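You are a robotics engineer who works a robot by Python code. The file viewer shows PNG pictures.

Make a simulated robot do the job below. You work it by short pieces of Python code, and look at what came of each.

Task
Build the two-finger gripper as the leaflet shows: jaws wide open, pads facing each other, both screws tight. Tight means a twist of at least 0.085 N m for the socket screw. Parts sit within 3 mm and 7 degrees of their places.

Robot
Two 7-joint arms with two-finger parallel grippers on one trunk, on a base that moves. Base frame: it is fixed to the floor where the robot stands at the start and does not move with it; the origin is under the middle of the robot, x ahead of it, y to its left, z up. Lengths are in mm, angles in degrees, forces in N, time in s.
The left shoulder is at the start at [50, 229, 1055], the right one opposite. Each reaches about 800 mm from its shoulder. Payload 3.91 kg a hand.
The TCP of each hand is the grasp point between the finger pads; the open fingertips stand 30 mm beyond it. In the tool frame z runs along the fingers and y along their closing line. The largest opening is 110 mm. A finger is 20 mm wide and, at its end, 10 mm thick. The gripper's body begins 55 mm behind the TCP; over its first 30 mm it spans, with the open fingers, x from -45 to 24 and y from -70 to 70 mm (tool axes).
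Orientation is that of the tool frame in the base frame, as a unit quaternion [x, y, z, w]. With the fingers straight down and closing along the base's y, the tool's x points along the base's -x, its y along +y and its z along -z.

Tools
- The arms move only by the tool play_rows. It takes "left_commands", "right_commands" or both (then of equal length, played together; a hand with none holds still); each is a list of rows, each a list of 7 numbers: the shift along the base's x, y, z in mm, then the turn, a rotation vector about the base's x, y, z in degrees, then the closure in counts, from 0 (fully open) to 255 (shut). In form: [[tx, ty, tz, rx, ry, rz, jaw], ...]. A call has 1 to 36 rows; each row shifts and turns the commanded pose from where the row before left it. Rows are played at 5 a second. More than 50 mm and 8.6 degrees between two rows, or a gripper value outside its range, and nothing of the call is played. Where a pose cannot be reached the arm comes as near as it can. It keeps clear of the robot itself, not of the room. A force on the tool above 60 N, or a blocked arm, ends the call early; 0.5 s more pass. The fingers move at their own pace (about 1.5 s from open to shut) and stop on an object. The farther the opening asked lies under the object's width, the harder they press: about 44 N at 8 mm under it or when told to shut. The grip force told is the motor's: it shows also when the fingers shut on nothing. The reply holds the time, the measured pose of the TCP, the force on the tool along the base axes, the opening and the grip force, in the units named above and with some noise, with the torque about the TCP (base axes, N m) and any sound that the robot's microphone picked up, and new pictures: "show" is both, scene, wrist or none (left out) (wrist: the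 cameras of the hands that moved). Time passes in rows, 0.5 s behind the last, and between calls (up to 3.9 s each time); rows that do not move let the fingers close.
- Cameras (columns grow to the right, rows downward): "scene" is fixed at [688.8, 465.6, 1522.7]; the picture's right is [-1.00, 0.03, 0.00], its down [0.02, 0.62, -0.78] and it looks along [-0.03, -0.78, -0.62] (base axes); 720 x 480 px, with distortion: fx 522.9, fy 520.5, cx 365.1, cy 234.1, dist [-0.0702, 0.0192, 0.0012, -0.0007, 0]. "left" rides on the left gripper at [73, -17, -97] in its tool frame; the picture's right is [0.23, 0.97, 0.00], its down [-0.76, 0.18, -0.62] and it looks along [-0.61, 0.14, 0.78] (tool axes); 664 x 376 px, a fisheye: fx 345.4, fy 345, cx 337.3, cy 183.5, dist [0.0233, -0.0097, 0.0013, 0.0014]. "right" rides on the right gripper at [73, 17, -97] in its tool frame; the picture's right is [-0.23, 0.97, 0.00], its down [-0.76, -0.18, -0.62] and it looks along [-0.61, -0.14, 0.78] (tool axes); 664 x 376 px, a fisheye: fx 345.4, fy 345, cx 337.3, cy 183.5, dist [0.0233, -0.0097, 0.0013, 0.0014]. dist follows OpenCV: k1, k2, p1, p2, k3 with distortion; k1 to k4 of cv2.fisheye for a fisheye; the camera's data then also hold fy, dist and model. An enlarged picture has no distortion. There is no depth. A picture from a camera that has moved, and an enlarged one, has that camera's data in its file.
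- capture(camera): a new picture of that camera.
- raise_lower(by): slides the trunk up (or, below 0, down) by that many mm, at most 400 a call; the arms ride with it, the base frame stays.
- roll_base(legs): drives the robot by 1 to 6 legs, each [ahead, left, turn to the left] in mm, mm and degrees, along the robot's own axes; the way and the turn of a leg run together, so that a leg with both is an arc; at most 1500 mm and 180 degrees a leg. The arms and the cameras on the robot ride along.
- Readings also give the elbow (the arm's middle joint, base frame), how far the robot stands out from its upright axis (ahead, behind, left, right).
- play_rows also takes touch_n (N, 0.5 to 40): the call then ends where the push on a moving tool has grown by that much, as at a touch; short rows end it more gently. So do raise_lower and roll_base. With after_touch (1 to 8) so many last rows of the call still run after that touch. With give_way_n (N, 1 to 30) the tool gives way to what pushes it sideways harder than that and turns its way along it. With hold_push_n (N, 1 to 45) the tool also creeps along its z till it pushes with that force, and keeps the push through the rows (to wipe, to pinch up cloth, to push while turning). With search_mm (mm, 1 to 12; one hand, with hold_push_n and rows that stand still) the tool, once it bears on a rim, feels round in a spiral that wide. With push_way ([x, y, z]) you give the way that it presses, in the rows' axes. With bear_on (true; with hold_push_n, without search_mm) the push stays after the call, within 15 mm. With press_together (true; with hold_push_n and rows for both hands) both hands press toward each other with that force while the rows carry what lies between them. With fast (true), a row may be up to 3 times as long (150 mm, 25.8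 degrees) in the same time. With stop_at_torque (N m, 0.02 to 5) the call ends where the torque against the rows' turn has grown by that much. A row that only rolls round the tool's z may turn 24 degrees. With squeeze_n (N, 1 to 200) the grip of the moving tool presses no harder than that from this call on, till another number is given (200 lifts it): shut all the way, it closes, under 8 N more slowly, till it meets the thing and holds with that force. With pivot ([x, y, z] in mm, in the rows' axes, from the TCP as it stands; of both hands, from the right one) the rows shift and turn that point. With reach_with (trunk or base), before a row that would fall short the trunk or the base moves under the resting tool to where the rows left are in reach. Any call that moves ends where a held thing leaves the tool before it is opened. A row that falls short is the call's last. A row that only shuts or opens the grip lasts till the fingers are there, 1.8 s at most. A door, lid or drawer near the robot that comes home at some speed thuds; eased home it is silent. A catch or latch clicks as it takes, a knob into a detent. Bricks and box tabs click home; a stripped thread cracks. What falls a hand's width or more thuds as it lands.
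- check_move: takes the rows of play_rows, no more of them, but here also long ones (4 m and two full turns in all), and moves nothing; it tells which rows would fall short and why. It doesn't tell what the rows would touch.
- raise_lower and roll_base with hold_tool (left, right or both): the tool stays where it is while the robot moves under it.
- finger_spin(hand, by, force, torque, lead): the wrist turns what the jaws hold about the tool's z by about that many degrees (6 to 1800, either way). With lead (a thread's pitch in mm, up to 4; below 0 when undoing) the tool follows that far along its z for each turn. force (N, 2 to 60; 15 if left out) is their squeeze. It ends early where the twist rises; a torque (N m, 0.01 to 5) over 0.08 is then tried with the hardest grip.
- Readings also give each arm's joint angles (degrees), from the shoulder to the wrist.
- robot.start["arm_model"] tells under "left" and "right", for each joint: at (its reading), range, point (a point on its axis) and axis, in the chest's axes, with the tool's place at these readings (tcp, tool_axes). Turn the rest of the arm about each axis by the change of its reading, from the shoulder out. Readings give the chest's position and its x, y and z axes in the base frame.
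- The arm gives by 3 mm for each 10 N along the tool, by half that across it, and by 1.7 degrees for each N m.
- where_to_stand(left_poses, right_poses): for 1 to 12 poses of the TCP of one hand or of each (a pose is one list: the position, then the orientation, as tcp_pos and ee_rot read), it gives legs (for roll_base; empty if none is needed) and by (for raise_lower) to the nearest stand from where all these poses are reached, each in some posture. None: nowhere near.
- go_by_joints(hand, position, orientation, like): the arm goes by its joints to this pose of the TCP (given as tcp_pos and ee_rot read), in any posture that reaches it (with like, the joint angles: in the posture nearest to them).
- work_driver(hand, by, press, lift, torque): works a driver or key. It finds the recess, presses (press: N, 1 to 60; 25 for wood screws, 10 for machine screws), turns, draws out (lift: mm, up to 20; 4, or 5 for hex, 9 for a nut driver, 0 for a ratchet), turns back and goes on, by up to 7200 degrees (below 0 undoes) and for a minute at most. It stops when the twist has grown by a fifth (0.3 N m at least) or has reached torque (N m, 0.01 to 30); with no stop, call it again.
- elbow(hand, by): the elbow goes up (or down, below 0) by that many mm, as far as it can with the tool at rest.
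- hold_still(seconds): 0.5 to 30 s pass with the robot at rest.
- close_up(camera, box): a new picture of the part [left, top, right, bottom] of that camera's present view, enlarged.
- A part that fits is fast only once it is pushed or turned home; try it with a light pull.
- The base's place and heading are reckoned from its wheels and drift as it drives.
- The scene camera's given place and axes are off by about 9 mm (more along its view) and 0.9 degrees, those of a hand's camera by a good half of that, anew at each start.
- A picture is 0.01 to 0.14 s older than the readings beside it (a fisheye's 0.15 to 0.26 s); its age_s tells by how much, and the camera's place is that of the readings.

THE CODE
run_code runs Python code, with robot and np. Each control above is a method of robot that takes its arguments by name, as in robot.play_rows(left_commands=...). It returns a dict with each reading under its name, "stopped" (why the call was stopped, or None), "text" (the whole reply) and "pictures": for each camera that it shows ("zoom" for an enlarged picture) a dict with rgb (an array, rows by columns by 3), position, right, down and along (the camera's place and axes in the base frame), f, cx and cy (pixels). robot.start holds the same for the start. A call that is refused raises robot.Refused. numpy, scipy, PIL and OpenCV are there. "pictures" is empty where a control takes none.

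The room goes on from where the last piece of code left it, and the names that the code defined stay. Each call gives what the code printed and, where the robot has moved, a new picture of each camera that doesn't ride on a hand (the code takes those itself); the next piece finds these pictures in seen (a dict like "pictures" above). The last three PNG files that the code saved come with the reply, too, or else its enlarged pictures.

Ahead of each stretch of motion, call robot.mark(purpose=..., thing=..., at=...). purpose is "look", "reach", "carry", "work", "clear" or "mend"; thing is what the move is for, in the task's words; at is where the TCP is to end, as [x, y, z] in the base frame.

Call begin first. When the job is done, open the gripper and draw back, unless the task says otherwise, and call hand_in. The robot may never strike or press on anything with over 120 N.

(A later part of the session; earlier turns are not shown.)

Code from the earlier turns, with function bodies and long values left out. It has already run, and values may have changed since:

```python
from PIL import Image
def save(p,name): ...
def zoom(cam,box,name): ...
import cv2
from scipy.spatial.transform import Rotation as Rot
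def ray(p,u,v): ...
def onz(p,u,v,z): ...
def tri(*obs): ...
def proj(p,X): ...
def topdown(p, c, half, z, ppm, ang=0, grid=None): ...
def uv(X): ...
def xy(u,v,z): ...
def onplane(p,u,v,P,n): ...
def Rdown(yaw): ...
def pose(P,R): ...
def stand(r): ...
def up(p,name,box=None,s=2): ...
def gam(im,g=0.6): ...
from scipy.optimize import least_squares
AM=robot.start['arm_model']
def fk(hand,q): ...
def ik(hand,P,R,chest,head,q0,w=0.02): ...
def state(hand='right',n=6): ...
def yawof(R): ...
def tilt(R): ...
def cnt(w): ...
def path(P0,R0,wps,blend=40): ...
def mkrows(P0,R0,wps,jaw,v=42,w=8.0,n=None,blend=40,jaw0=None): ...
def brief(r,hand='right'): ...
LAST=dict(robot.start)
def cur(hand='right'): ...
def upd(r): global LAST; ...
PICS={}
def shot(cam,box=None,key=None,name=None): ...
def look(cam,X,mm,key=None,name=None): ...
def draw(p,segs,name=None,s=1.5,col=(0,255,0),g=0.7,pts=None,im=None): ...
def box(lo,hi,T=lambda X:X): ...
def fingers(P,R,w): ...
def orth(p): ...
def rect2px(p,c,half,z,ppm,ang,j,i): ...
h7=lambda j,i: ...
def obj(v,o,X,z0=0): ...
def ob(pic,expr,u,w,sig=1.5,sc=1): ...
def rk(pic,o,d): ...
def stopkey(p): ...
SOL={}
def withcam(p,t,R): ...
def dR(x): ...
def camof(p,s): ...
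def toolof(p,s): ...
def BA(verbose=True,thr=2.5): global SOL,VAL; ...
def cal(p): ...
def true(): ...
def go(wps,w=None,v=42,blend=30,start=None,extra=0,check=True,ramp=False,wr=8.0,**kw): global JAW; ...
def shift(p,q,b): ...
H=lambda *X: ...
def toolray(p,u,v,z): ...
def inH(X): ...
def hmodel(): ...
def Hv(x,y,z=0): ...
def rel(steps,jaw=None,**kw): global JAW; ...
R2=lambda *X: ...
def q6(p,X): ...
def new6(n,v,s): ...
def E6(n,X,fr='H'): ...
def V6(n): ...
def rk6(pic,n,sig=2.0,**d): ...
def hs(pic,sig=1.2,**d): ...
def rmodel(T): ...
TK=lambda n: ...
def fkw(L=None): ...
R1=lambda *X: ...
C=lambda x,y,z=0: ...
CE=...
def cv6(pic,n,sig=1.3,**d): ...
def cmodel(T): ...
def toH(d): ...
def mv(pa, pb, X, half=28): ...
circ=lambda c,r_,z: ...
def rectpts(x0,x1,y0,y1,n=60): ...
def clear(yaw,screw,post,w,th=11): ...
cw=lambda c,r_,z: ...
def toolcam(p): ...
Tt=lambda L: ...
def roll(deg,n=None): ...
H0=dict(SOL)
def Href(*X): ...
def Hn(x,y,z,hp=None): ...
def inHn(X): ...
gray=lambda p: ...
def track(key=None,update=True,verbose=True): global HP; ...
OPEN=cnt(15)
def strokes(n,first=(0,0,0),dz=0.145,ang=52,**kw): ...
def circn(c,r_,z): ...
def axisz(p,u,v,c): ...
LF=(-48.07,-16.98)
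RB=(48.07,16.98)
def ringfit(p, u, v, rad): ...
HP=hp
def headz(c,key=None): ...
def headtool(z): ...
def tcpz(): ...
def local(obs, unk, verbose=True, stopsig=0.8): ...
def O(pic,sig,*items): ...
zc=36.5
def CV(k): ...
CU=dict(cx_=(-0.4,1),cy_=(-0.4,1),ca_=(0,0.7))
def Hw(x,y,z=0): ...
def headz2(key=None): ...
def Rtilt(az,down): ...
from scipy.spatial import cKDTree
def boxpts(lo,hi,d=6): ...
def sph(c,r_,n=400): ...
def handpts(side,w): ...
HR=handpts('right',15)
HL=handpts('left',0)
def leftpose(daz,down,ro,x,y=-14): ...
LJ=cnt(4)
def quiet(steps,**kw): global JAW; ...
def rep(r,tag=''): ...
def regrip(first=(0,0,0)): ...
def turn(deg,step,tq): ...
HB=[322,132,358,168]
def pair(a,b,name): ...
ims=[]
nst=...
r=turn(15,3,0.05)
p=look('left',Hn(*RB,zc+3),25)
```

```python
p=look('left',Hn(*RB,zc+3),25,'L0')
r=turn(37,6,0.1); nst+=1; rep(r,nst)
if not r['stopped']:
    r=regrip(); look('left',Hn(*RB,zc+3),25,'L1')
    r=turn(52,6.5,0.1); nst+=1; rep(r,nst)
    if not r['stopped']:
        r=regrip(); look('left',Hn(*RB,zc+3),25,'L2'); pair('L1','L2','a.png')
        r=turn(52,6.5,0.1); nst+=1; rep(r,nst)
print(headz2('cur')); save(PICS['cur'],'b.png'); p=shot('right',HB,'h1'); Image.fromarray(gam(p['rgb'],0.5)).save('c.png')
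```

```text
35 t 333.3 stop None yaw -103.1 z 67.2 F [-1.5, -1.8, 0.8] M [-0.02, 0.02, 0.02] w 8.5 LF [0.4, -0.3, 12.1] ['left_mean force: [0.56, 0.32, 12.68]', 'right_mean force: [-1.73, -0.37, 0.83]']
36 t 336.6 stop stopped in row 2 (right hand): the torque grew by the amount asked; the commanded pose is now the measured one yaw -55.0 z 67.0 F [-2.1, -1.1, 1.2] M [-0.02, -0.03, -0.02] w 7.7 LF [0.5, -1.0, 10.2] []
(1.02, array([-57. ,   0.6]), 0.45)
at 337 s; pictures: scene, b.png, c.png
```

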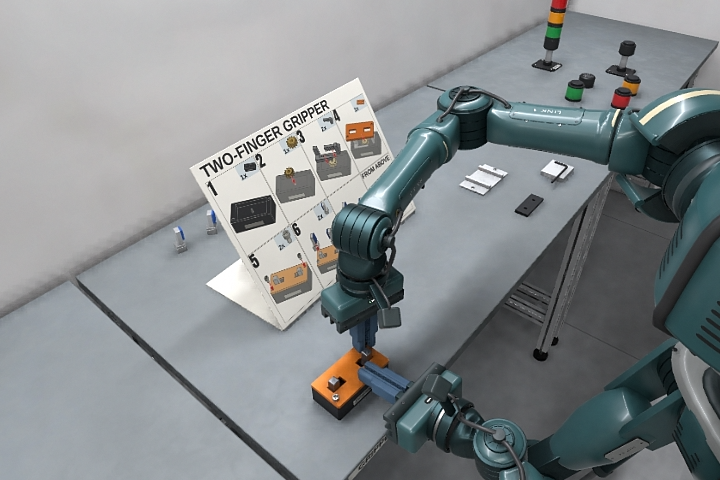

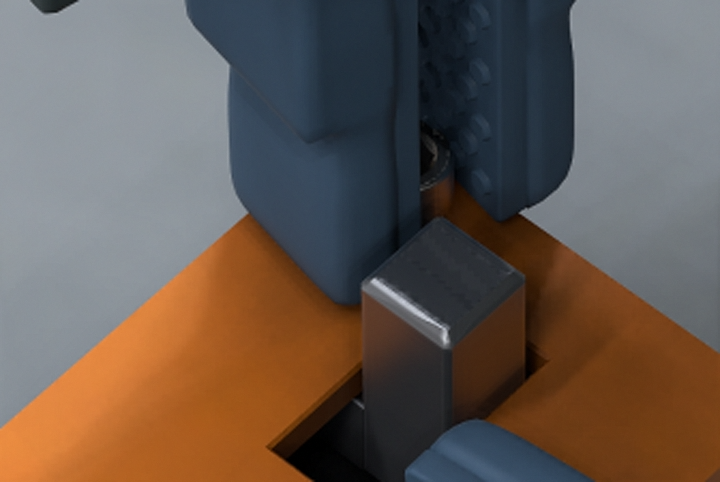

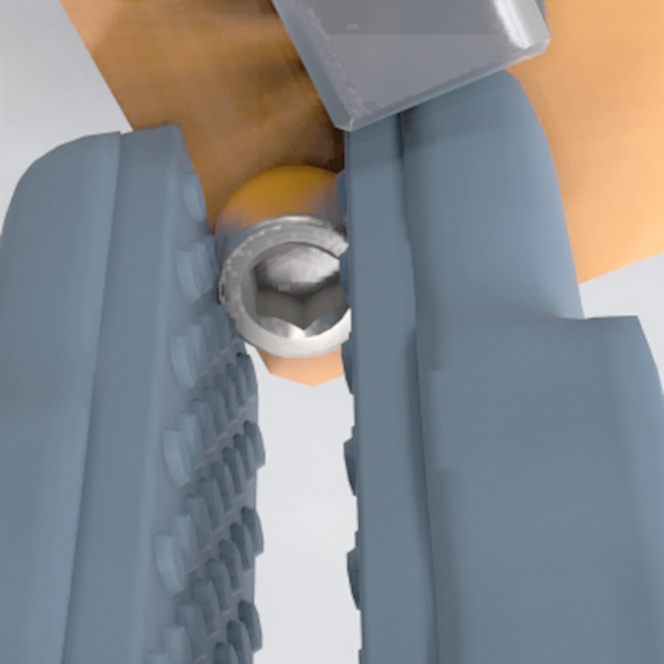

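```python
shot('right',HB,'h0')
r=turn(20,2.5,0.13); rep(r); print(r['left_moment'])
shot('right',HB,'h1'); pair('h0','h1','a.png'); track(update=False)
```

```text
t 337.7 stop stopped in row 3 (right hand): the torque grew by the amount asked; the commanded pose is now the measured one yaw -59.6 z 67.0 F [-2.1, -0.9, 1.1] M [0.05, -0.06, 0.0] w 7.7 LF [-0.9, -0.6, 10.4] []
[-0.17, -0.25, -0.01]
housing [ 0.62  0.4  -2.  ] n 3 rms px 0.22
at 338 s; pictures: scene, a.png
```

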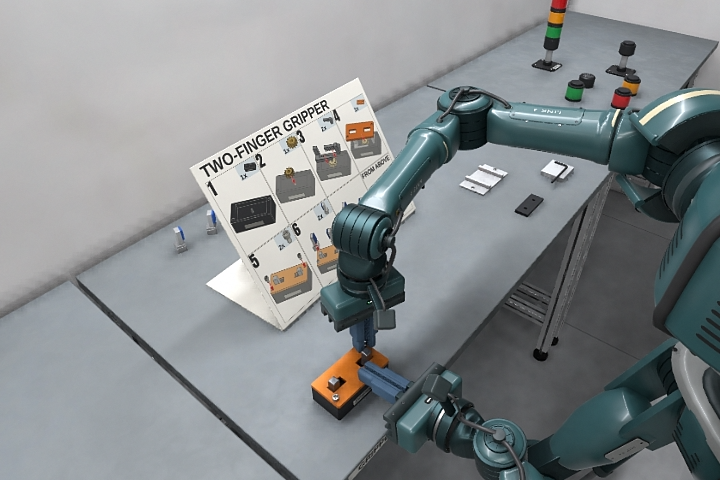

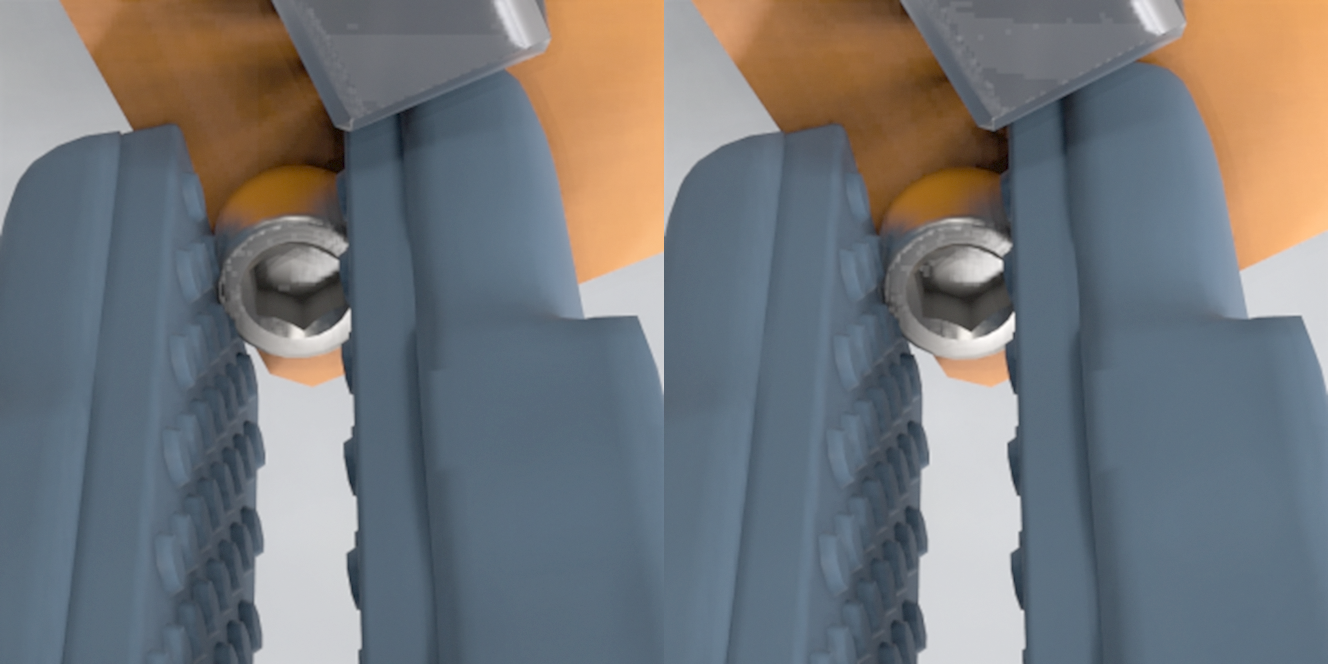

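```python
shot('right',HB,'h0')
r=turn(24,3,0.18); rep(r); print(r['left_moment'])
shot('right',HB,'h1'); pair('h0','h1','a.png'); track(update=False)
```

```text
t 340.0 stop stopped in row 6 (right hand): the torque grew by the amount asked; the commanded pose is now the measured one yaw -71.9 z 67.0 F [-1.7, -0.7, 1.2] M [0.04, 0.0, 0.0] w 7.7 LF [-0.1, -0.3, 11.1] []
[-0.24, -0.28, 0.01]
housing [ 0.51  0.37 -2.09] n 3 rms px 0.31
at 340 s; pictures: scene, a.png
```

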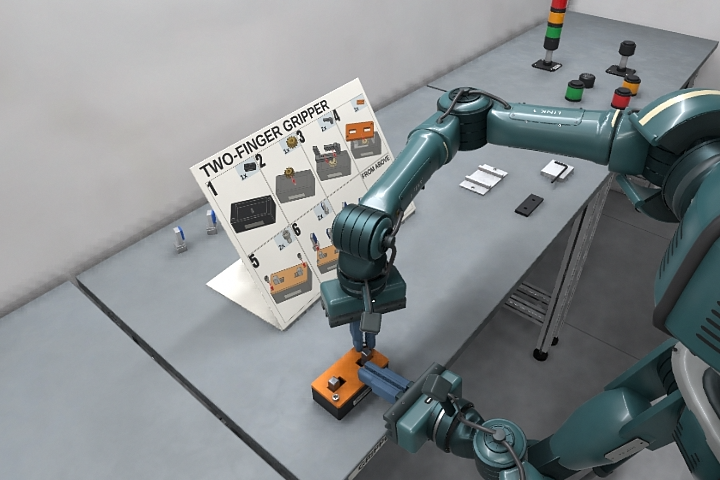

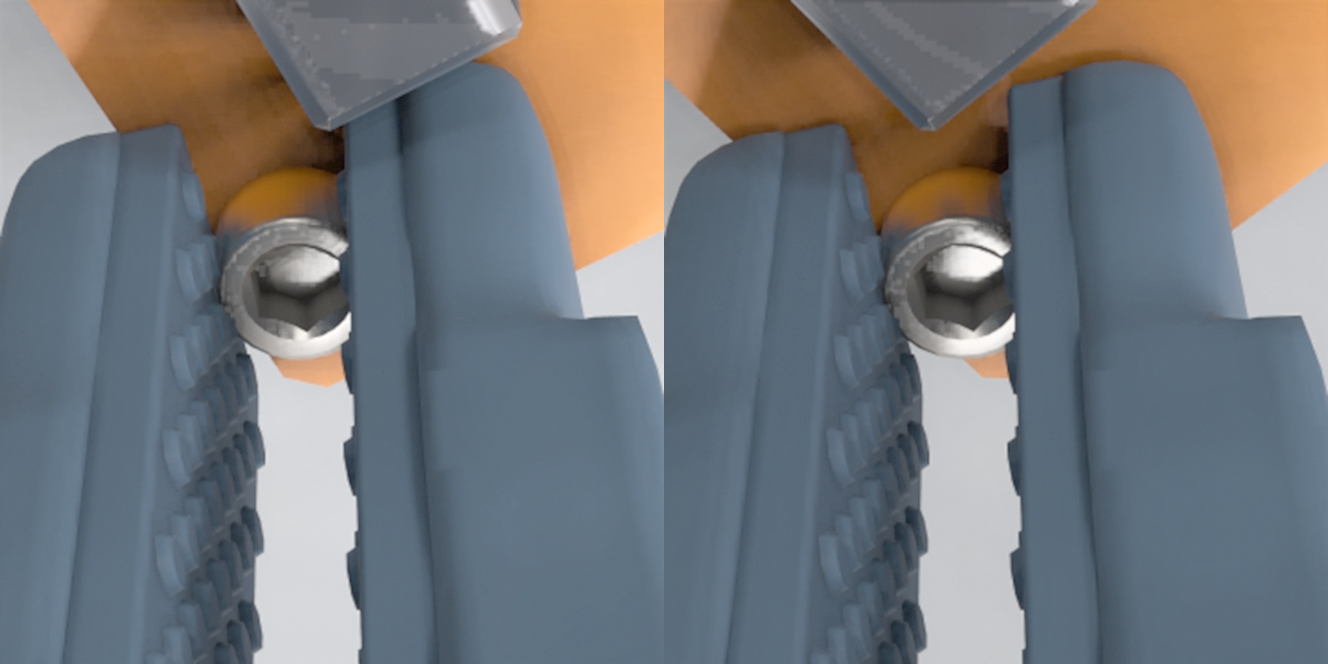

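```python
track()
P,R=true()
robot.mark(purpose='clear',thing='second screw',at=list(P+[0,0,40]))
r=rel([(0,0,0,0,0,0,cnt(17))])
if r['right_gripper_width']<14: r=rel([(0,0,0)])
tgt=Hn(*LF,70.5)
wps=[(P+[0,0,34],R),(Hn(35,20,112),Rdown(-150)),(Hn(-30,-5,110),Rdown(-225)),(Hn(*LF,100),Rdown(-247)),(tgt,Rdown(-247))]
rows=mkrows(P,R,wps,cnt(17),v=22,w=8.2,blend=12)+[[0,0,0,0,0,0,cnt(17)]]*2
Pl,Rl=cur('left'); LT=cKDTree(Rl.apply(HL)+Pl)
print([round(LT.query(r_.apply(HR)+p_)[0].min()) for p_,r_ in path(P,R,wps,12)[::12]])
tt=robot.check_move(right_commands=rows)['text']; print(len(rows),tt)
if 'short' not in tt:
    robot.mark(purpose='reach',thing='screw',at=list(tgt))
    r=upd(robot.play_rows(right_commands=rows)); brief(r); JAW=cnt(17); print(r['left_force'])
    track()
    p=shot('right',[300,100,380,180],'p41_r'); Image.fromarray(gam(p['rgb'],0.7)).save('a.png')
    p=look('scene',Hn(*LF,zc+5),35,'p41_sc'); Image.fromarray(gam(p['rgb'],0.7)).save('b.png')
    p=look('right',Hn(-35,-3,zc+5),85,'p41_w'); Image.fromarray(gam(p['rgb'],0.7)).save('c.png')
```

```text
housing [ 0.51  0.37 -2.09] n 3 rms px 0.31
t 340.5 stop None P [678.5, -49.1, 917.2] yaw -71.86 tilt [-0.16 -0.03] F [-0.1, -0.3, 1.5] M [-0.03, 0.01, -0.02] w 17.2 gf 0.0 q [84.4, 33.2, -93.1, 92.3, -94.8, 84.0, -49.0] elbow [ 580.  111. 1138.]
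   > right joints allow a turn about the tool's z of: [220.0, -120.0]
[30, 32, 32, 32, 35, 31, 30, 30, 30, 30, 27, 25, 26, 24, 25, 25, 25, 25, 26, 26, 26, 25, 22]
28 every row is in reach
t 346.2 stop None P [718.7, 43.5, 920.3] yaw 113.26 tilt [ 0.13 -0.22] F [0.1, 0.7, 0.1] M [0.01, 0.02, -0.01] w 17.3 gf 0.0 q [84.6, 14.4, -91.4, 73.0, -94.5, 85.9, 125.2] elbow [ 544.  204. 1134.]
   > right joints allow a turn about the tool's z of: [50.0, -290.0]
[0.1, -0.5, 12.6]
housing [ 0.57  0.34 -2.2 ] n 3 rms px 0.1
at 346 s; pictures: scene, a.png, b.png, c.png
```

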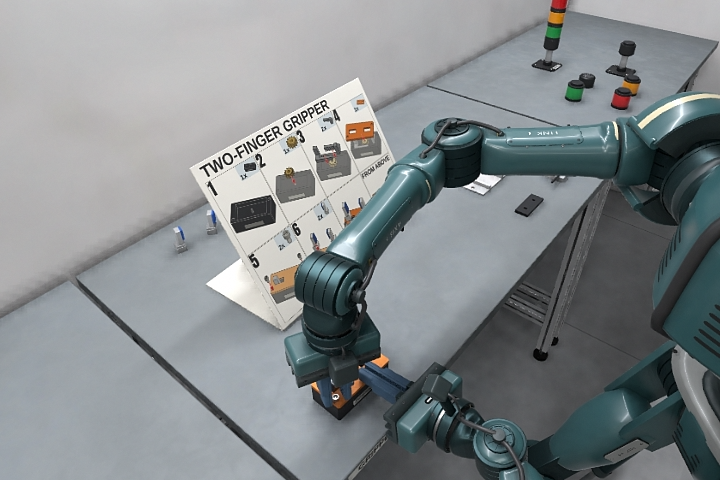

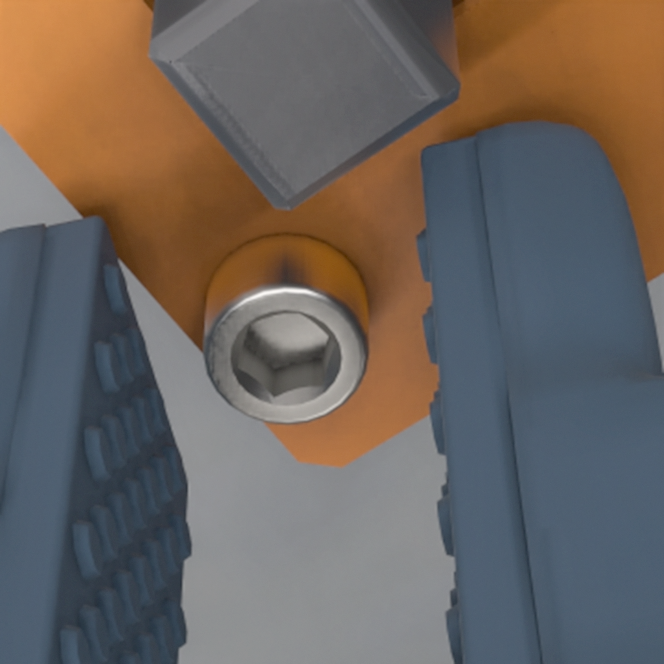

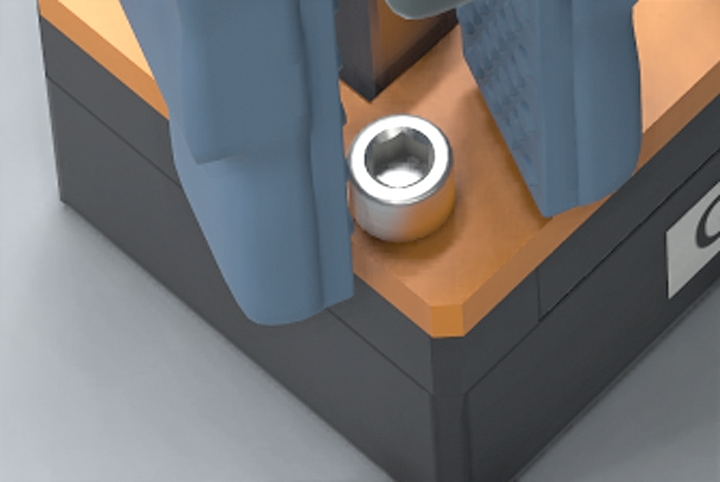

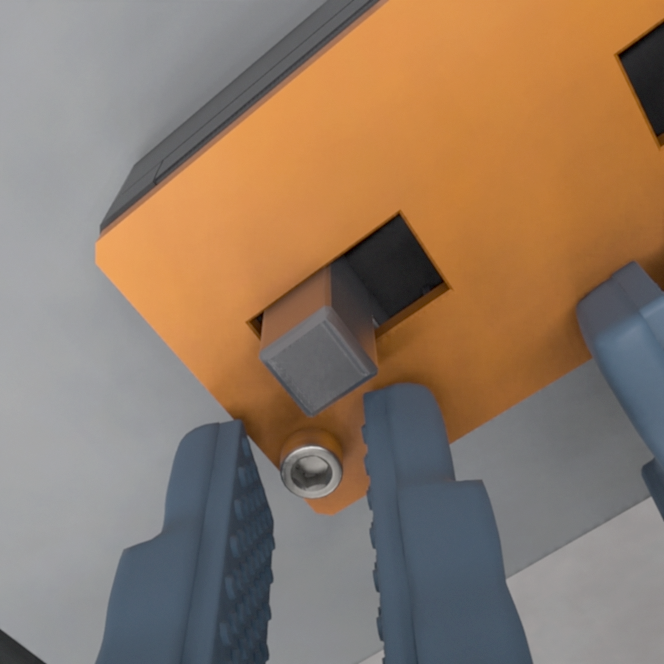

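```python
CE.update(cLB2='(-Hx+2,Hy,0)',cLB='(-Hx,Hy-2,0)')
o=local(O('p41_w',1.3,(CV('LoB'),246,322),(CV('LiB'),400,210),(CV('LiF'),453,288),(CV('RiB'),615,54),(CV('cLB2'),95,244),(CV('cLB'),96,263),('H(-Hx+2,Hy,0)',135,165),('H(sx_,sy_,sz_)',312,470))+O('p41_r',2.5,('H(sx_,sy_,sz_)',287,356),(CV('cLF'),297,461),(CV('cLF2'),342,466))+O('p41_sc',2,('H(sx_,sy_,sz_)',400,157),(CV('cLF'),431,306),(CV('cLF2'),463,305),(CV('LoF'),370,101),('F(-1,1)',543,217),('F(-1,-1)',353,296),('H(-Hx,Hy-2,0)',60,200),('H(-px,-Hy,hH-pd)',539,320)),dict(CU,sx_=(-48.07,0.5),sy_=(-17,0.5),sz_=(43.2,1),dhx=(0,0.3),dhy=(0,0.3),dha=(0,0.2)))
P,R=true(); hp=HP+[o['dhx'],o['dhy'],o['dha']]; S1=Hn(o['sx_'],o['sy_'],o['sz_'],hp); e=R.inv().apply(S1-P); print(e,inHn(P))
```

```text
rms 0.72 tool [-0.33  0.41 -0.3   0.07 -0.1   0.01] [0.1  0.11 0.16] cx_ -0.42(0.14), cy_ -0.91(0.20), ca_ -0.02(0.19), sx_ -47.90(0.17), sy_ -16.93(0.16), sz_ 42.75(0.23), dhx -0.06(0.12), dhy -0.07(0.16), dha -0.05(0.15)
[-0.15 -0.79 26.96] [-47.16 -17.26  69.71]
at 346 s; pictures: none, as the robot has not moved
```

```python
YAW0=127.; nst=0
robot.mark(purpose='work',thing='screw',at=list(S1+[0,0,24.8]))
d=R.apply([e[0],e[1],0])+[0,0,-2.1]
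z=cur()[1].as_matrix()[:,2]; back=YAW0-yawof(cur()[1])
r=quiet([(*(d/2),*(-z*back/2),OPEN)]*2+[(0,0,0,0,0,0,OPEN),(0,0,0,0,0,0,255),(0,0,0,0,0,0,255)]); rep(r)
for k in range(7):
    if k: r=regrip()
    shot('right',HB,'h0')
    r=turn(48,6.9,0.12); nst+=1; rep(r,nst)
    if r['stopped']: break
shot('right',HB,'h1'); pair('h0','h1','a.png'); track(update=False); look('scene',Hn(*LF,zc+5),35,None,'b.png')
```

```text
t 347.7 stop None yaw 127.0 z 67.7 F [-0.6, 0.0, 0.3] M [-0.02, 0.09, 0.03] w 8.3 LF [-1.0, 0.3, 11.7] ['left_mean force: [0.17, 0.03, 11.73]', 'right_mean force: [-0.87, -0.21, -0.05]']
1 t 349.6 stop None yaw 78.7 z 67.6 F [2.2, 0.2, -0.7] M [0.07, 0.02, 0.0] w 8.3 LF [0.3, 0.6, 11.4] ['left_mean force: [0.14, -0.01, 12.06]', 'right_mean force: [2.03, -0.22, -0.2]']
2 t 353.7 stop None yaw 79.1 z 68.0 F [-2.0, -0.1, 1.4] M [-0.02, 0.03, 0.01] w 8.4 LF [-0.3, 0.7, 12.2] ['left_mean force: [0.2, 0.05, 11.25]', 'right_mean force: [-1.76, -0.34, 1.26]']
3 t 357.8 stop None yaw 79.1 z 68.1 F [1.9, 0.2, 1.1] M [-0.04, -0.03, -0.01] w 8.3 LF [0.1, -0.1, 11.2] ['left_mean force: [-0.24, 0.71, 11.96]', 'right_mean force: [1.94, -0.26, 1.37]']
4 t 362.7 stop None yaw 79.0 z 67.6 F [-0.7, -1.9, -5.3] M [-0.09, -0.07, 0.04] w 8.0 LF [0.2, -0.5, 11.6] ['left_mean force: [0.01, 0.18, 12.11]', 'right_mean force: [0.32, -2.34, -5.32]']
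5 t 368.9 stop None yaw 79.0 z 69.5 F [1.4, 0.1, 3.7] M [-0.03, -0.06, 0.06] w 7.6 LF [0.3, 0.2, 12.5] ['left_mean force: [0.04, -0.1, 11.28]', 'right_mean force: [1.6, -0.37, 3.45]']
6 t 372.1 stop stopped in row 3 (right hand): the torque grew by the amount asked; the commanded pose is now the measured one yaw 117.6 z 68.2 F [1.0, -0.2, 0.1] M [0.0, -0.02, 0.0] w 8.6 LF [0.1, -0.3, 13.2] []
housing [ 0.5   0.38 -2.33] n 2 rms px 0.3
at 372 s; pictures: scene, a.png, b.png
```

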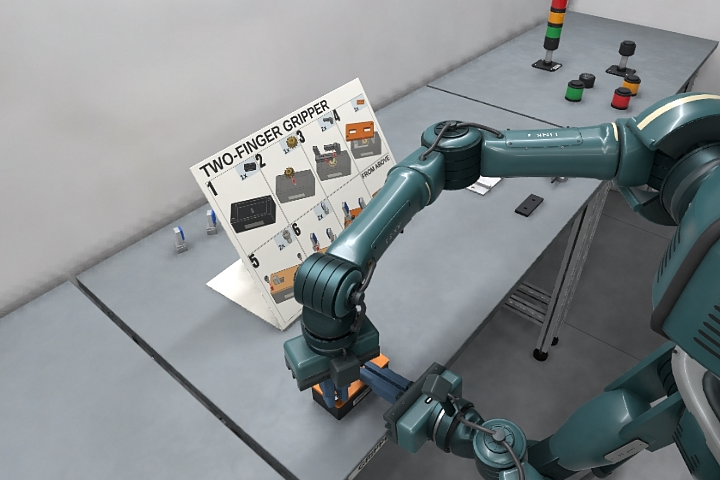

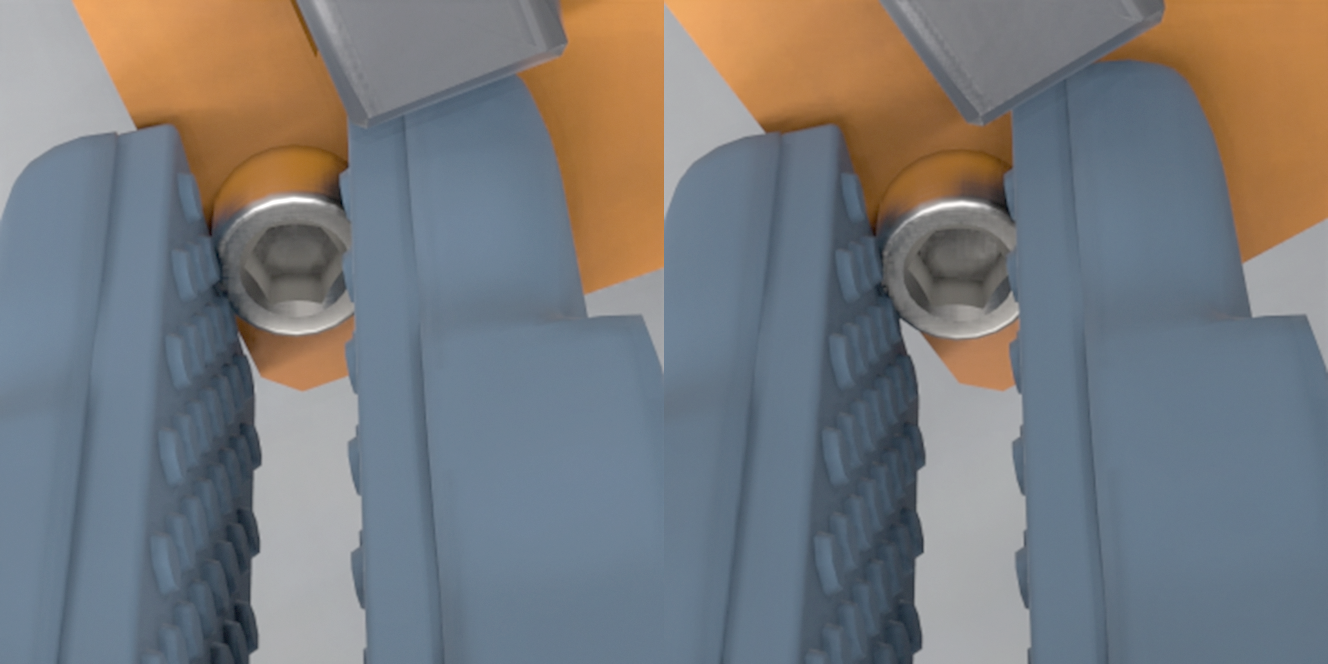

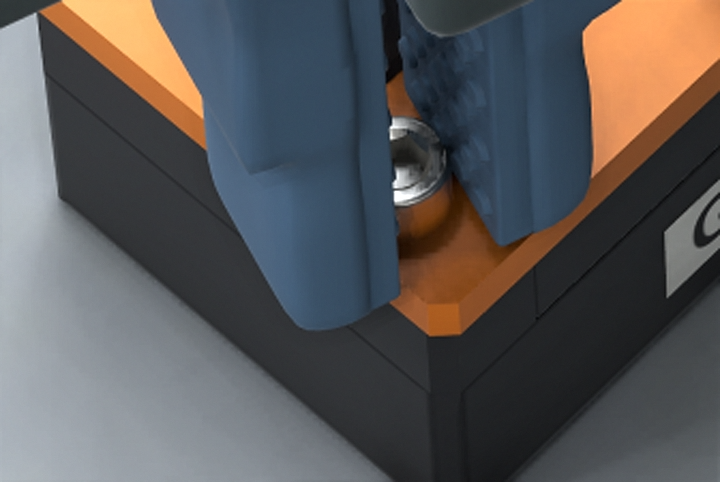

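```python
shot('right',HB,'h0')
r=turn(15,2.5,0.13); rep(r,'0.13')
if r['stopped']:
    left=yawof(cur()[1])-80
    r=turn(left,3,0.18); rep(r,'0.18')
shot('right',HB,'h1'); pair('h0','h1','a.png'); track(update=False)
```

```text
0.13 t 373.0 stop stopped in row 3 (right hand): the torque grew by the amount asked; the commanded pose is now the measured one yaw 117.1 z 68.3 F [1.5, 0.5, -0.1] M [-0.01, -0.06, 0.02] w 8.6 LF [-0.3, -0.3, 10.8] []
0.18 t 374.8 stop stopped in row 5 (right hand): the torque grew by the amount asked; the commanded pose is now the measured one yaw 105.8 z 68.2 F [-0.9, -1.4, 1.5] M [-0.04, 0.07, 0.01] w 8.6 LF [0.0, 1.0, 12.5] []
housing [ 0.51  0.36 -2.36] n 2 rms px 0.29
at 375 s; pictures: scene, a.png
```

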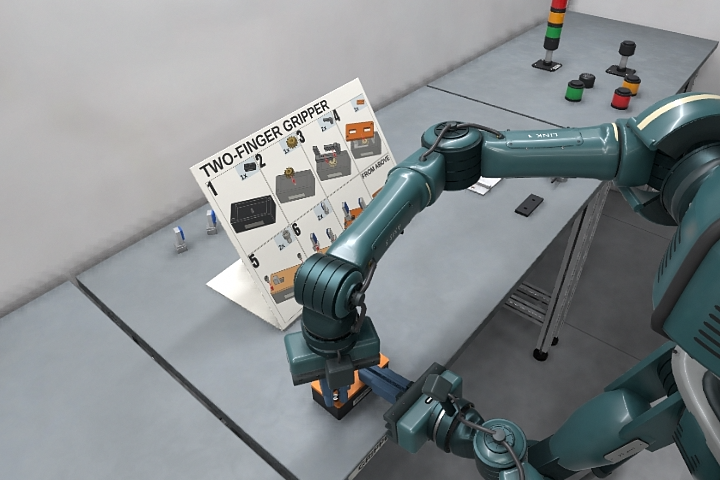

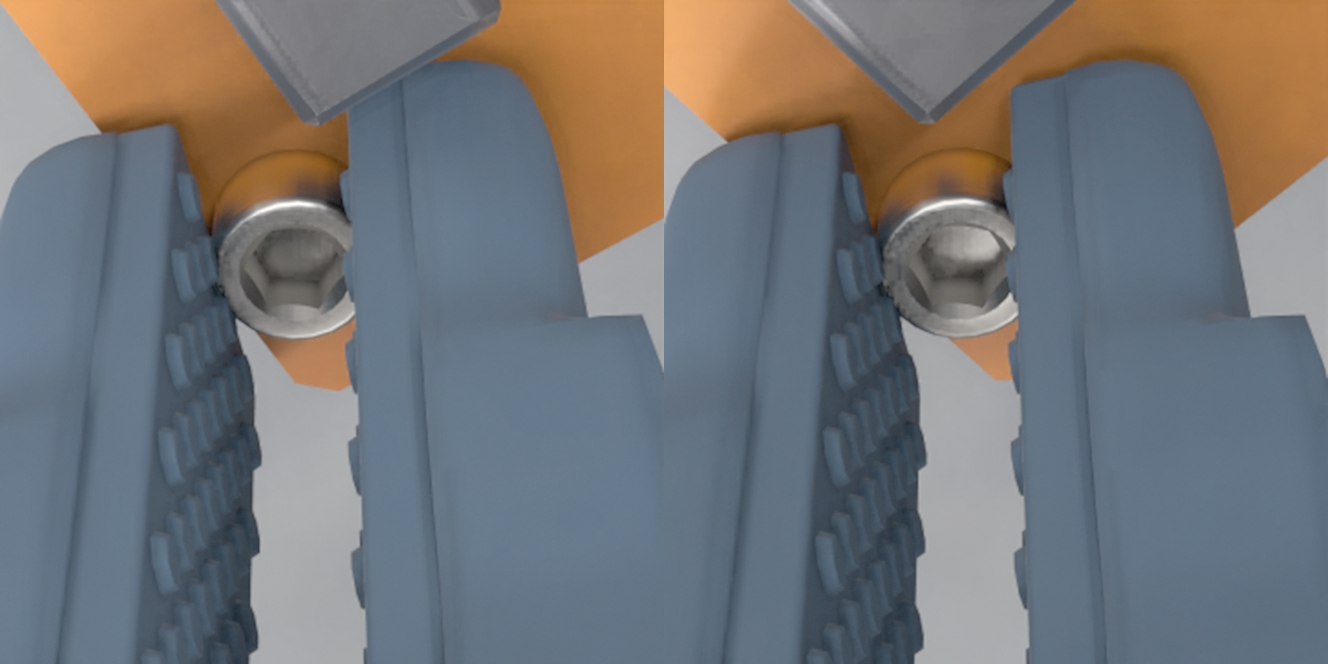

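```python
p=shot('scene',[150,218,210,258],'j1'); up(p,'a.png',[200,0,520,482],2)
p=shot('scene',[182,201,242,241],'j2'); up(p,'b.png',[200,0,520,482],2)
p=shot('scene',[335,170,415,240],'lf'); up(p,'c.png',None,1.6)
```

```text
at 375 s; pictures: a.png, b.png, c.png
```

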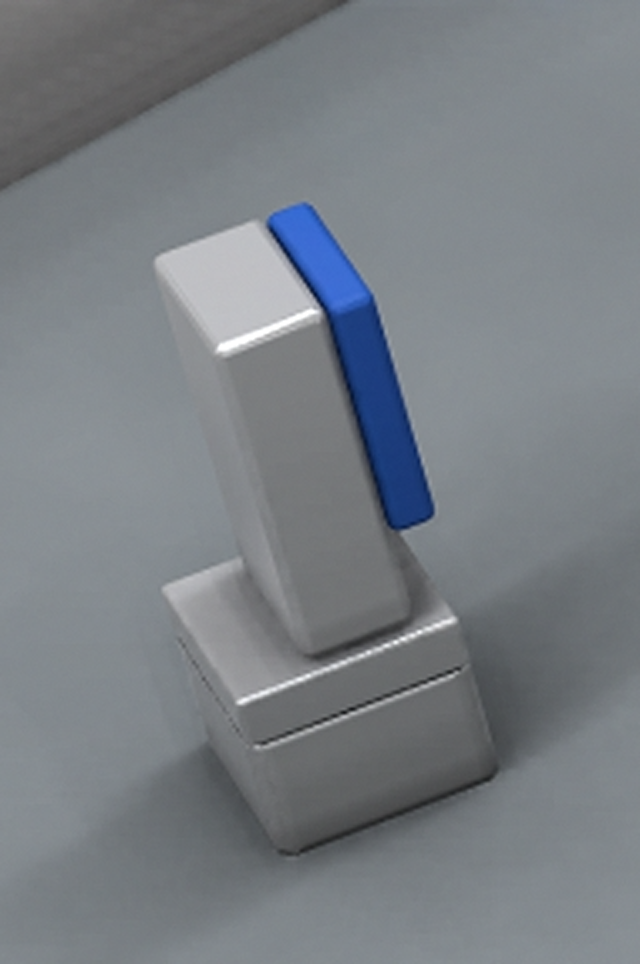

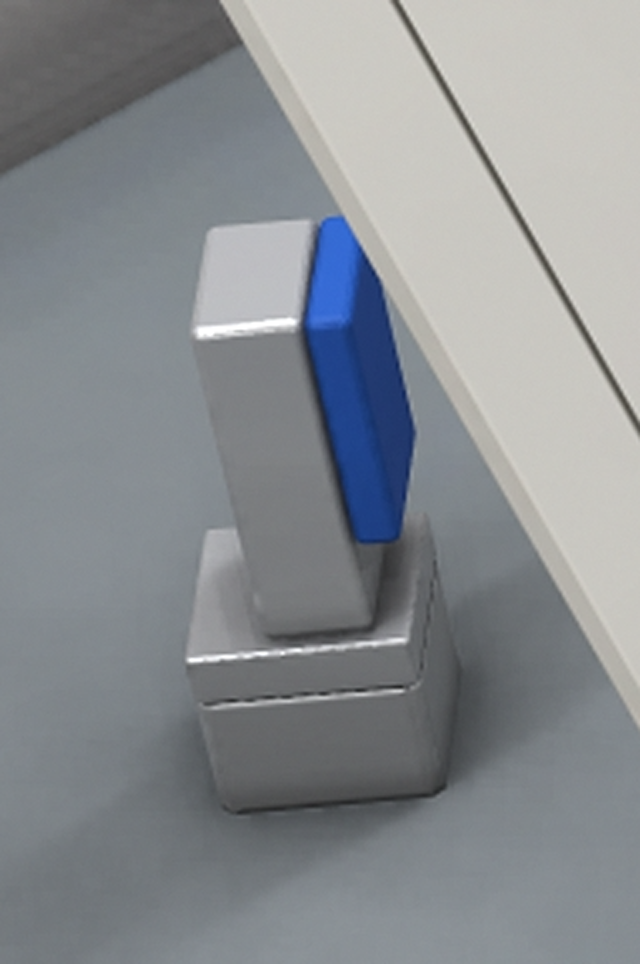

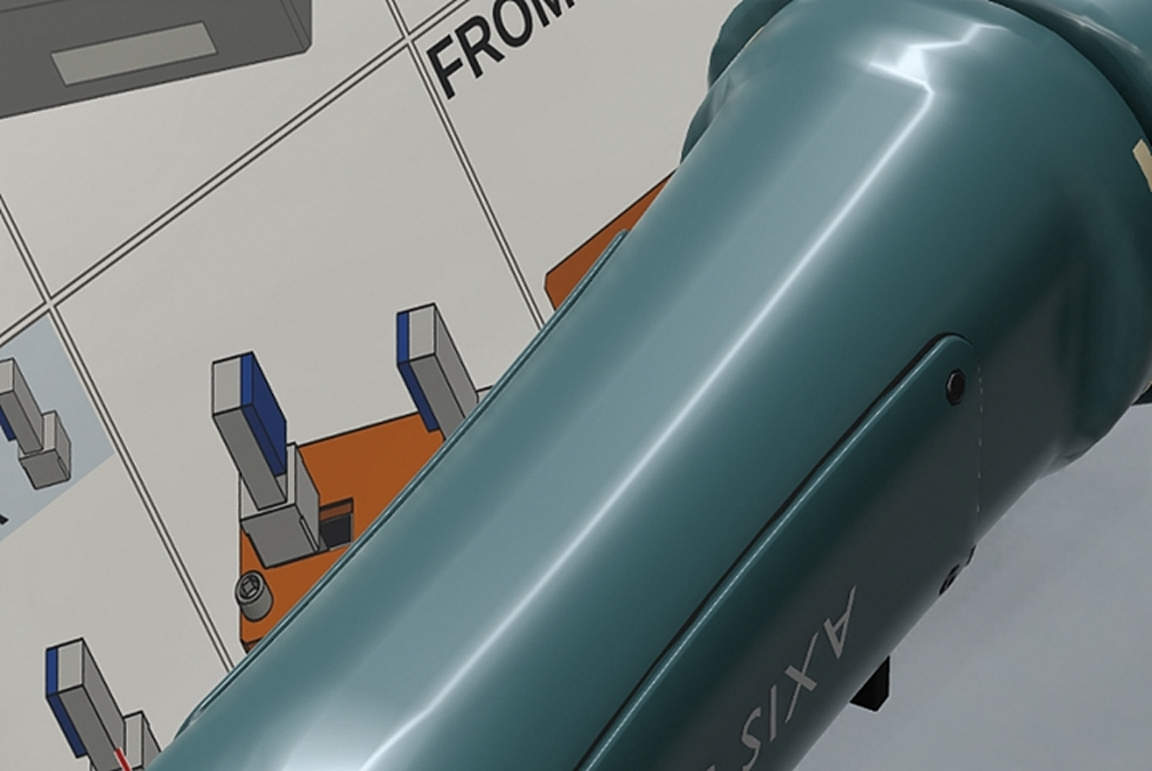

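```python
JE=dict(b1='(-jb,-jb,0)',b2='(jb,-jb,0)',b3='(jb,jb,0)',b4='(-jb,jb,0)',h1='(-jb,-jb,jh)',h2='(jb,-jb,jh)',h3='(jb,jb,jh)',h4='(-jb,jb,jh)',t1='(jx0,-jy,jt)',t2='(jx1,-jy,jt)',t3='(jx1,jy,jt)',t4='(jx0,jy,jt)',p2='(jp,-jy,jt)',p3='(jp,jy,jt)',q2='(jp,-jy,jz)',q3='(jp,jy,jz)',f1='(jx0,-jy,jh)',f4='(jx0,jy,jh)')
def J(pic,n,sig,cv=lambda a:a,**d): return [(pic,n+JE[k],*cv(a),sig) for k,a in d.items()]
cv=lambda a:((a[0]+0.5)/2-0.5+200,(a[1]+0.5)/2-0.5)
oj=J('j1','J1',1.2,cv,b1=(288,858),b2=(499,779),h1=(238,706),h2=(458,612),h4=(160,588),t1=(219,355),t2=(323,311),t4=(152,260),t3=(259,216),p2=(374,298),p3=(309,200),q2=(436,517),f1=(307,660))
oj+=J('j2','J2',1.2,cv,b1=(222,814),b2=(447,797),h1=(186,661),h2=(412,638),h4=(205,530),h3=(428,513),t1=(192,335),t2=(301,326),t4=(208,226),t3=(318,218),p2=(349,324),q2=(399,542))
o=local(oj,dict(J1_x=(1033,30),J1_y=(-330,30),J1_a=(-149,15),J2_x=(985,30),J2_y=(-390,30),J2_a=(-172,15),jb=(9.5,3),jh=(19,5),jx0=(-4.5,3),jx1=(4.5,3),jy=(7,3),jt=(58,10),jp=(8.5,3),jz=(33,10)))
SOL.update(o); JM=dict(o)
print(uv([o['J1_x'],o['J1_y'],850]),uv([o['J2_x'],o['J2_y'],850]))
SC=cal(shot('scene')); zt=H0['zt']
bl=onz(SC,283,330,zt); br=onz(SC,415,210,zt); e=(bl-br)/np.linalg.norm(bl-br)
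tl=onplane(SC,190,167,bl,e); tr=onplane(SC,357,78,br,e); print(uv(bl),uv(br),uv(tl),uv(tr))
p=shot('scene',[40,190,280,350],'wall','a.png')
```

```text
rms 0.86 tool [0. 0. 0. 0. 0. 0.] [0.8 0.8 0.8] J1_x 1033.02(0.11), J1_y -330.55(0.21), J1_a -146.12(0.40), J2_x 981.31(0.10), J2_y -386.31(0.21), J2_a -173.43(0.39), jb 9.34(0.06), jh 17.04(0.18), jx0 -2.80(0.11), jx1 6.20(0.12), jy 7.80(0.11), jt 49.60(0.16), jp 10.18(0.12), jz 26.42(0.25)
  off j1 J1(jb,-jb,jh) [0.15 3.05]
[998.72 423.03 850.  ] [995.87 347.04 850.  ]
[690.2  440.84 850.29] [715.33  24.18 850.29] [ 840.72  449.92 1112.72] [ 865.77   33.25 1113.11]
at 375 s; pictures: a.png
```

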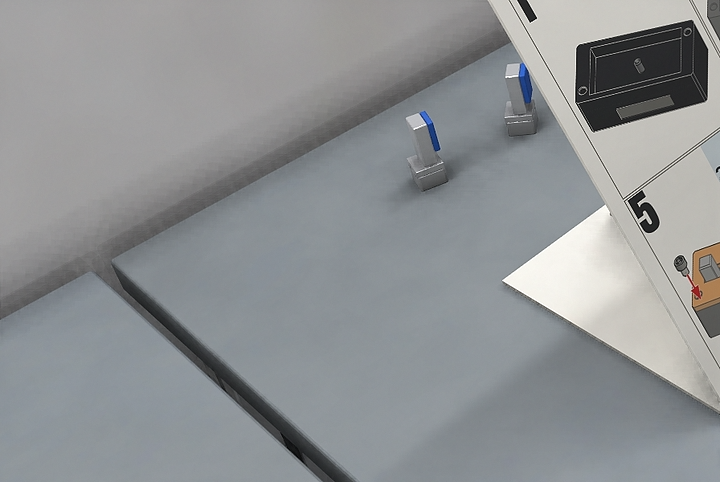

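```python
gg=np.linspace(0,1,60); LEAF=np.array([bl+(br-bl)*a+(tl-bl)*b for a in np.linspace(0,1,85) for b in gg]); LFT=cKDTree(LEAF)
def armclear(pts):
    seg=lambda a,b:a+(b-a)*np.linspace(0,1,30)[:,None]
    return LFT.query(seg(pts[3],pts[5]))[0].min()
def ikup(P,R,chest,head,q0,wz=0.05,ez=None):
    Rc=Rot.from_euler('z',head,degrees=True).as_matrix(); Pc=Rc.T@(np.array(P)-chest); Rt=Rc.T@R.as_matrix()
    lo,hi=np.array(AM['right']['range']).T; lo=lo+3; hi=hi-3
    def f(q):
        p,r_,pts=fk('right',q); return np.r_[p-Pc,300*Rot.from_matrix(r_@Rt.T).as_rotvec(),0.005*(q-q0),wz*(pts[3][2]-(ez-chest[2] if ez else 300))]
    s=least_squares(f,np.clip(q0,lo+1,hi-1),bounds=(lo,hi)); return s.x,np.linalg.norm(s.fun[:6]),(Rc@fk('right',s.x)[2].T).T+chest
J1=lambda *X:obj(SOL,'J1',X); J2=lambda *X:obj(SOL,'J2',X)
Ha=H0['H_a']+HP[2]
POS=dict(j1=(J1(3.7,0,60),JM['J1_a']+90),j2=(J2(3.7,0,60),JM['J2_a']+90),pL=(Hn(-31.5,0,98),Ha+90),pR=(Hn(31.5,0,98),Ha-90))
for ks in (('j1','j2'),('j1','j2','pL','pR')):
    r=robot.where_to_stand(right_poses=[pose(POS[k][0],Rdown(POS[k][1])) for k in ks]); print(ks,r['text'].replace('\n',' '))
print(LAST['robot x, y, heading'],LAST['trunk travel left (down, up)'],LAST['chest position'])
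for (su,sv,h,cz) in [(232,240,30,1200),(232,240,30,1250),(235,300,30,1200),(235,300,30,1270),(232,270,30,1240)]:
    ch=xy(su,sv,cz); print('stand',su,sv,h,cz)
    for k,(P_,y) in POS.items():
        q0_=np.array([100,90,-130,50,-40,55,-140.]) if k[0]=='j' else np.array([80,40,-100,135,-100,70,-40. if k=='pL' else 120])
        q,e,pts=ikup(P_,Rdown(y),ch,h,q0_,wz=0.03 if k[0]=='j' else 0.0)
        print('  ',k,q.round(0),round(e,1),'elbow',uv(pts[3]).round(0),'clear',round(armclear(pts)))
```

```text
('j1', 'j2') legs: [[150.0, -75.0, 0.0], [0.0, 0.0, 30.0]] by: -200.0
('j1', 'j2', 'pL', 'pR') legs: [[150.0, -75.0, 0.0], [0.0, 0.0, 30.0]] by: -200.0
[190.9, 91.9, -0.3] [-382.0, 121.0] [190.7, 89.5, 1161.2]
stand 232 240 30 1200
   j1 [ 102.   65. -144.   44.  -53.   66. -125.] 0.2 elbow [ 772.  256. 1213.] clear 56
   j2 [ 114.   80. -144.   57.  -69.   67.  -96.] 0.1 elbow [ 773.  173. 1211.] clear 52
   pL [  87.   58. -100.  131. -100.   81.  -33.] 0.0 elbow [ 763.  298. 1187.] clear 114
   pR [ 107.   61. -126.  141. -100.   71.  152.] 10.6 elbow [ 767.  274. 1237.] clear 151
stand 232 240 30 1250
   j1 [  90.   60. -144.   37.  -42.   61. -130.] 0.4 elbow [ 768.  279. 1234.] clear 65
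   j2 [ 100.   75. -144.   52.  -57.   58. -100.] 0.1 elbow [ 775.  201. 1250.] clear 70
   pL [  81.   56. -104.  128. -108.   76.  -32.] 0.0 elbow [ 759.  304. 1216.] clear 137
   pR [  77.   65. -104.  140. -115.   78.  152.] 0.0 elbow [ 769.  256. 1211.] clear 128
stand 235 300 30 1200
   j1 [ 111.   77. -144.   55.  -65.   66. -123.] 0.1 elbow [ 777.  250. 1214.] clear 58
   j2 [ -50.  123.  -34.   64.   -0.   47. -129.] 0.2 elbow [ 762.  311. 1290.] clear 83
   pL [ 105.   62. -123.  141. -100.   72.  -28.] 8.4 elbow [ 770.  333. 1232.] clear 143
   pR [ 117.   62. -140.  141.  -97.   65.  147.] 57.4 elbow [ 769.  322. 1257.] clear 164
stand 235 300 30 1270
   j1 [  92.   70. -144.   47.  -48.   56. -131.] 0.3 elbow [ 778.  289. 1259.] clear 78
   j2 [ 100.   83. -144.   56.  -60.   55. -103.] 0.1 elbow [ 774.  218. 1262.] clear 75
   pL [  76.   63. -108.  137. -118.   75.  -28.] 0.0 elbow [ 771.  324. 1226.] clear 137
   pR [ 101.   60. -144.  141. -121.   59.  160.] 28.4 elbow [ 770.  342. 1285.] clear 185
stand 232 270 30 1240
   j1 [  96.   67. -144.   45.  -50.   60. -128.] 0.2 elbow [ 774.  273. 1238.] clear 68
   j2 [ 106.   82. -144.   56.  -65.   61. -100.] 0.1 elbow [ 772.  196. 1240.] clear 65
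   pL [  81.   61. -104.  135. -109.   78.  -30.] 0.0 elbow [ 766.  310. 1209.] clear 127
   pR [ 104.   61. -135.  141. -110.   65.  155.] 20.9 elbow [ 767.  306. 1266.] clear 173
at 375 s; pictures: scene
```

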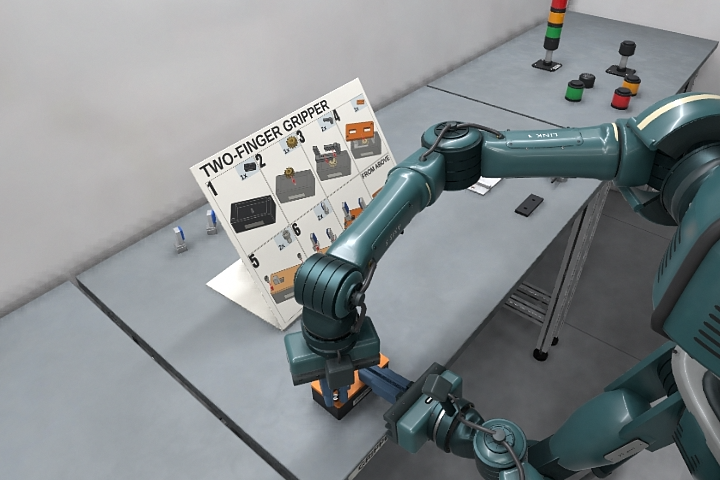

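```python
ch=xy(243,235,1268)
for q3 in (-144,-135,-125,-115):
    out=[]
    for k in ('j1','j2'):
        P_,y=POS[k]; P_=P_+[0,0,5]; Rc=Rot.from_euler('z',30,degrees=True).as_matrix(); Pc=Rc.T@(P_-ch); Rt=Rc.T@Rdown(y).as_matrix()
        def f(q):
            p,r_,pts=fk('right',q); return np.r_[p-Pc,300*Rot.from_matrix(r_@Rt.T).as_rotvec(),q[2]-q3]
        s=least_squares(f,[90,65,q3,45,-50,60,-120.]); pts=(Rc@fk('right',s.x)[2].T).T+ch; out.append((k,s.x.round(0).tolist(),uv(pts[3]).round(0).tolist(),round(armclear(pts))))
    print(q3,out)
P,R=true(); Pl,Rl=cur('left')
wr=[(P+[0,0,45],R),(np.array([571,-100,1040.]),Rdown(-86))]
rr=mkrows(P,R,wr,cnt(17),v=30,w=8.2,blend=20)
wl=[(Pl+[0,0,12],Rl),(Pl+Hw(0,-130,25),Rl),(np.array([621,330,926.]),Rot.from_euler('z',40,degrees=True)*Rl)]
rl=mkrows(Pl,Rl,wl,LJ,n=len(rr),blend=40)
for i in range(5,len(rr)): rr[i][6]=cnt(34)
a=P.copy();b=Pl.copy();ra=R;rb=Rl;cl=[]
for x,y in zip(rr,rl):
    a=a+x[:3];b=b+y[:3];ra=dR(x[3:6])*ra;rb=dR(y[3:6])*rb; cl.append(round(cKDTree(rb.apply(HL)+b).query(ra.apply(HR)+a)[0].min()))
print(cl,yawof(ra)); tt=robot.check_move(left_commands=rl,right_commands=rr)['text']; print(len(rr),tt)
if 'short' not in tt and min(cl)>12:
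    robot.mark(purpose='clear',thing='screw',at=[571,-100,1040])
    r=rel([(0,0,0,0,0,0,cnt(17))])
    if r['right_gripper_width']<14: r=rel([(0,0,0)])
    r=upd(robot.play_rows(left_commands=rl,right_commands=rr)); JAW=cnt(34); brief(r); brief(r,'left')
    track(); p=look('scene',Hn(0,0,zc),100,'p42'); Image.fromarray(cv2.resize(gam(p['rgb'],0.7),None,fx=1.5,fy=1.5,interpolation=cv2.INTER_CUBIC)).save('a.png')
```

```text
-144 [('j1', [90.0, 60.0, -144.0, 40.0, -43.0, 58.0, -128.0], [778.0, 274.0, 1251.0], 77), ('j2', [98.0, 75.0, -144.0, 55.0, -57.0, 56.0, -98.0], [786.0, 197.0, 1266.0], 81)]
-135 [('j1', [87.0, 62.0, -135.0, 40.0, -50.0, 60.0, -126.0], [780.0, 266.0, 1244.0], 75), ('j2', [93.0, 76.0, -135.0, 55.0, -62.0, 57.0, -97.0], [786.0, 190.0, 1259.0], 78)]
-125 [('j1', [83.0, 64.0, -125.0, 40.0, -58.0, 62.0, -125.0], [780.0, 259.0, 1237.0], 71), ('j2', [87.0, 78.0, -125.0, 55.0, -66.0, 59.0, -96.0], [785.0, 184.0, 1252.0], 75)]
-115 [('j1', [78.0, 65.0, -115.0, 40.0, -64.0, 64.0, -123.0], [780.0, 253.0, 1229.0], 68), ('j2', [80.0, 78.0, -115.0, 55.0, -70.0, 61.0, -95.0], [784.0, 180.0, 1246.0], 73)]
[23, 27, 29, 32, 45, 63, 77, 89, 102, 115, 130, 148, 169, 184, 200, 208, 221, 238, 260, 264, 272, 286, 299, 304] -85.99999999999997
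24 every row is in reach
t 375.5 stop None P [719.8, 45.4, 918.4] yaw 105.78 tilt [ 0.41 -0.6 ] F [-0.5, -0.9, 0.2] M [-0.01, 0.01, -0.01] w 17.4 gf 0.0 q [83.9, 13.9, -90.5, 72.5, -95.6, 86.7, 132.7] elbow [ 543.  204. 1132.]
   > right joints allow a turn about the tool's z of: [40.0, -300.0]
t 381.0 stop None P [569.7, -99.9, 1039.6] yaw -86.03 tilt [-0.25  0.07] F [-0.3, 0.8, 0.1] M [0.02, 0.01, 0.03] w 34.1 gf 0.0 q [91.6, 50.9, -78.9, 120.3, -82.5, 100.1, -24.1] elbow [ 585.   13. 1177.]
   > left joints allow a turn about the tool's z of: [100.0, -360.0]
   > right joints allow a turn about the tool's z of: [200.0, -140.0]
t 381.0 stop None P [621.7, 332.7, 918.0] yaw 176.09 tilt [56.47 -2.79] F [0.2, -0.5, 0.4] M [-0.02, -0.01, 0.0] w 3.7 gf 0.0 q [19.6, 67.0, -65.6, 131.0, -44.1, -60.6, -78.7] elbow [-160.  645. 1038.]
   > left joints allow a turn about the tool's z of: [100.0, -360.0]
   > right joints allow a turn about the tool's z of: [200.0, -140.0]
housing [ 0.61  0.38 -2.28] n 4 rms px 0.47
at 381 s; pictures: scene, a.png
```

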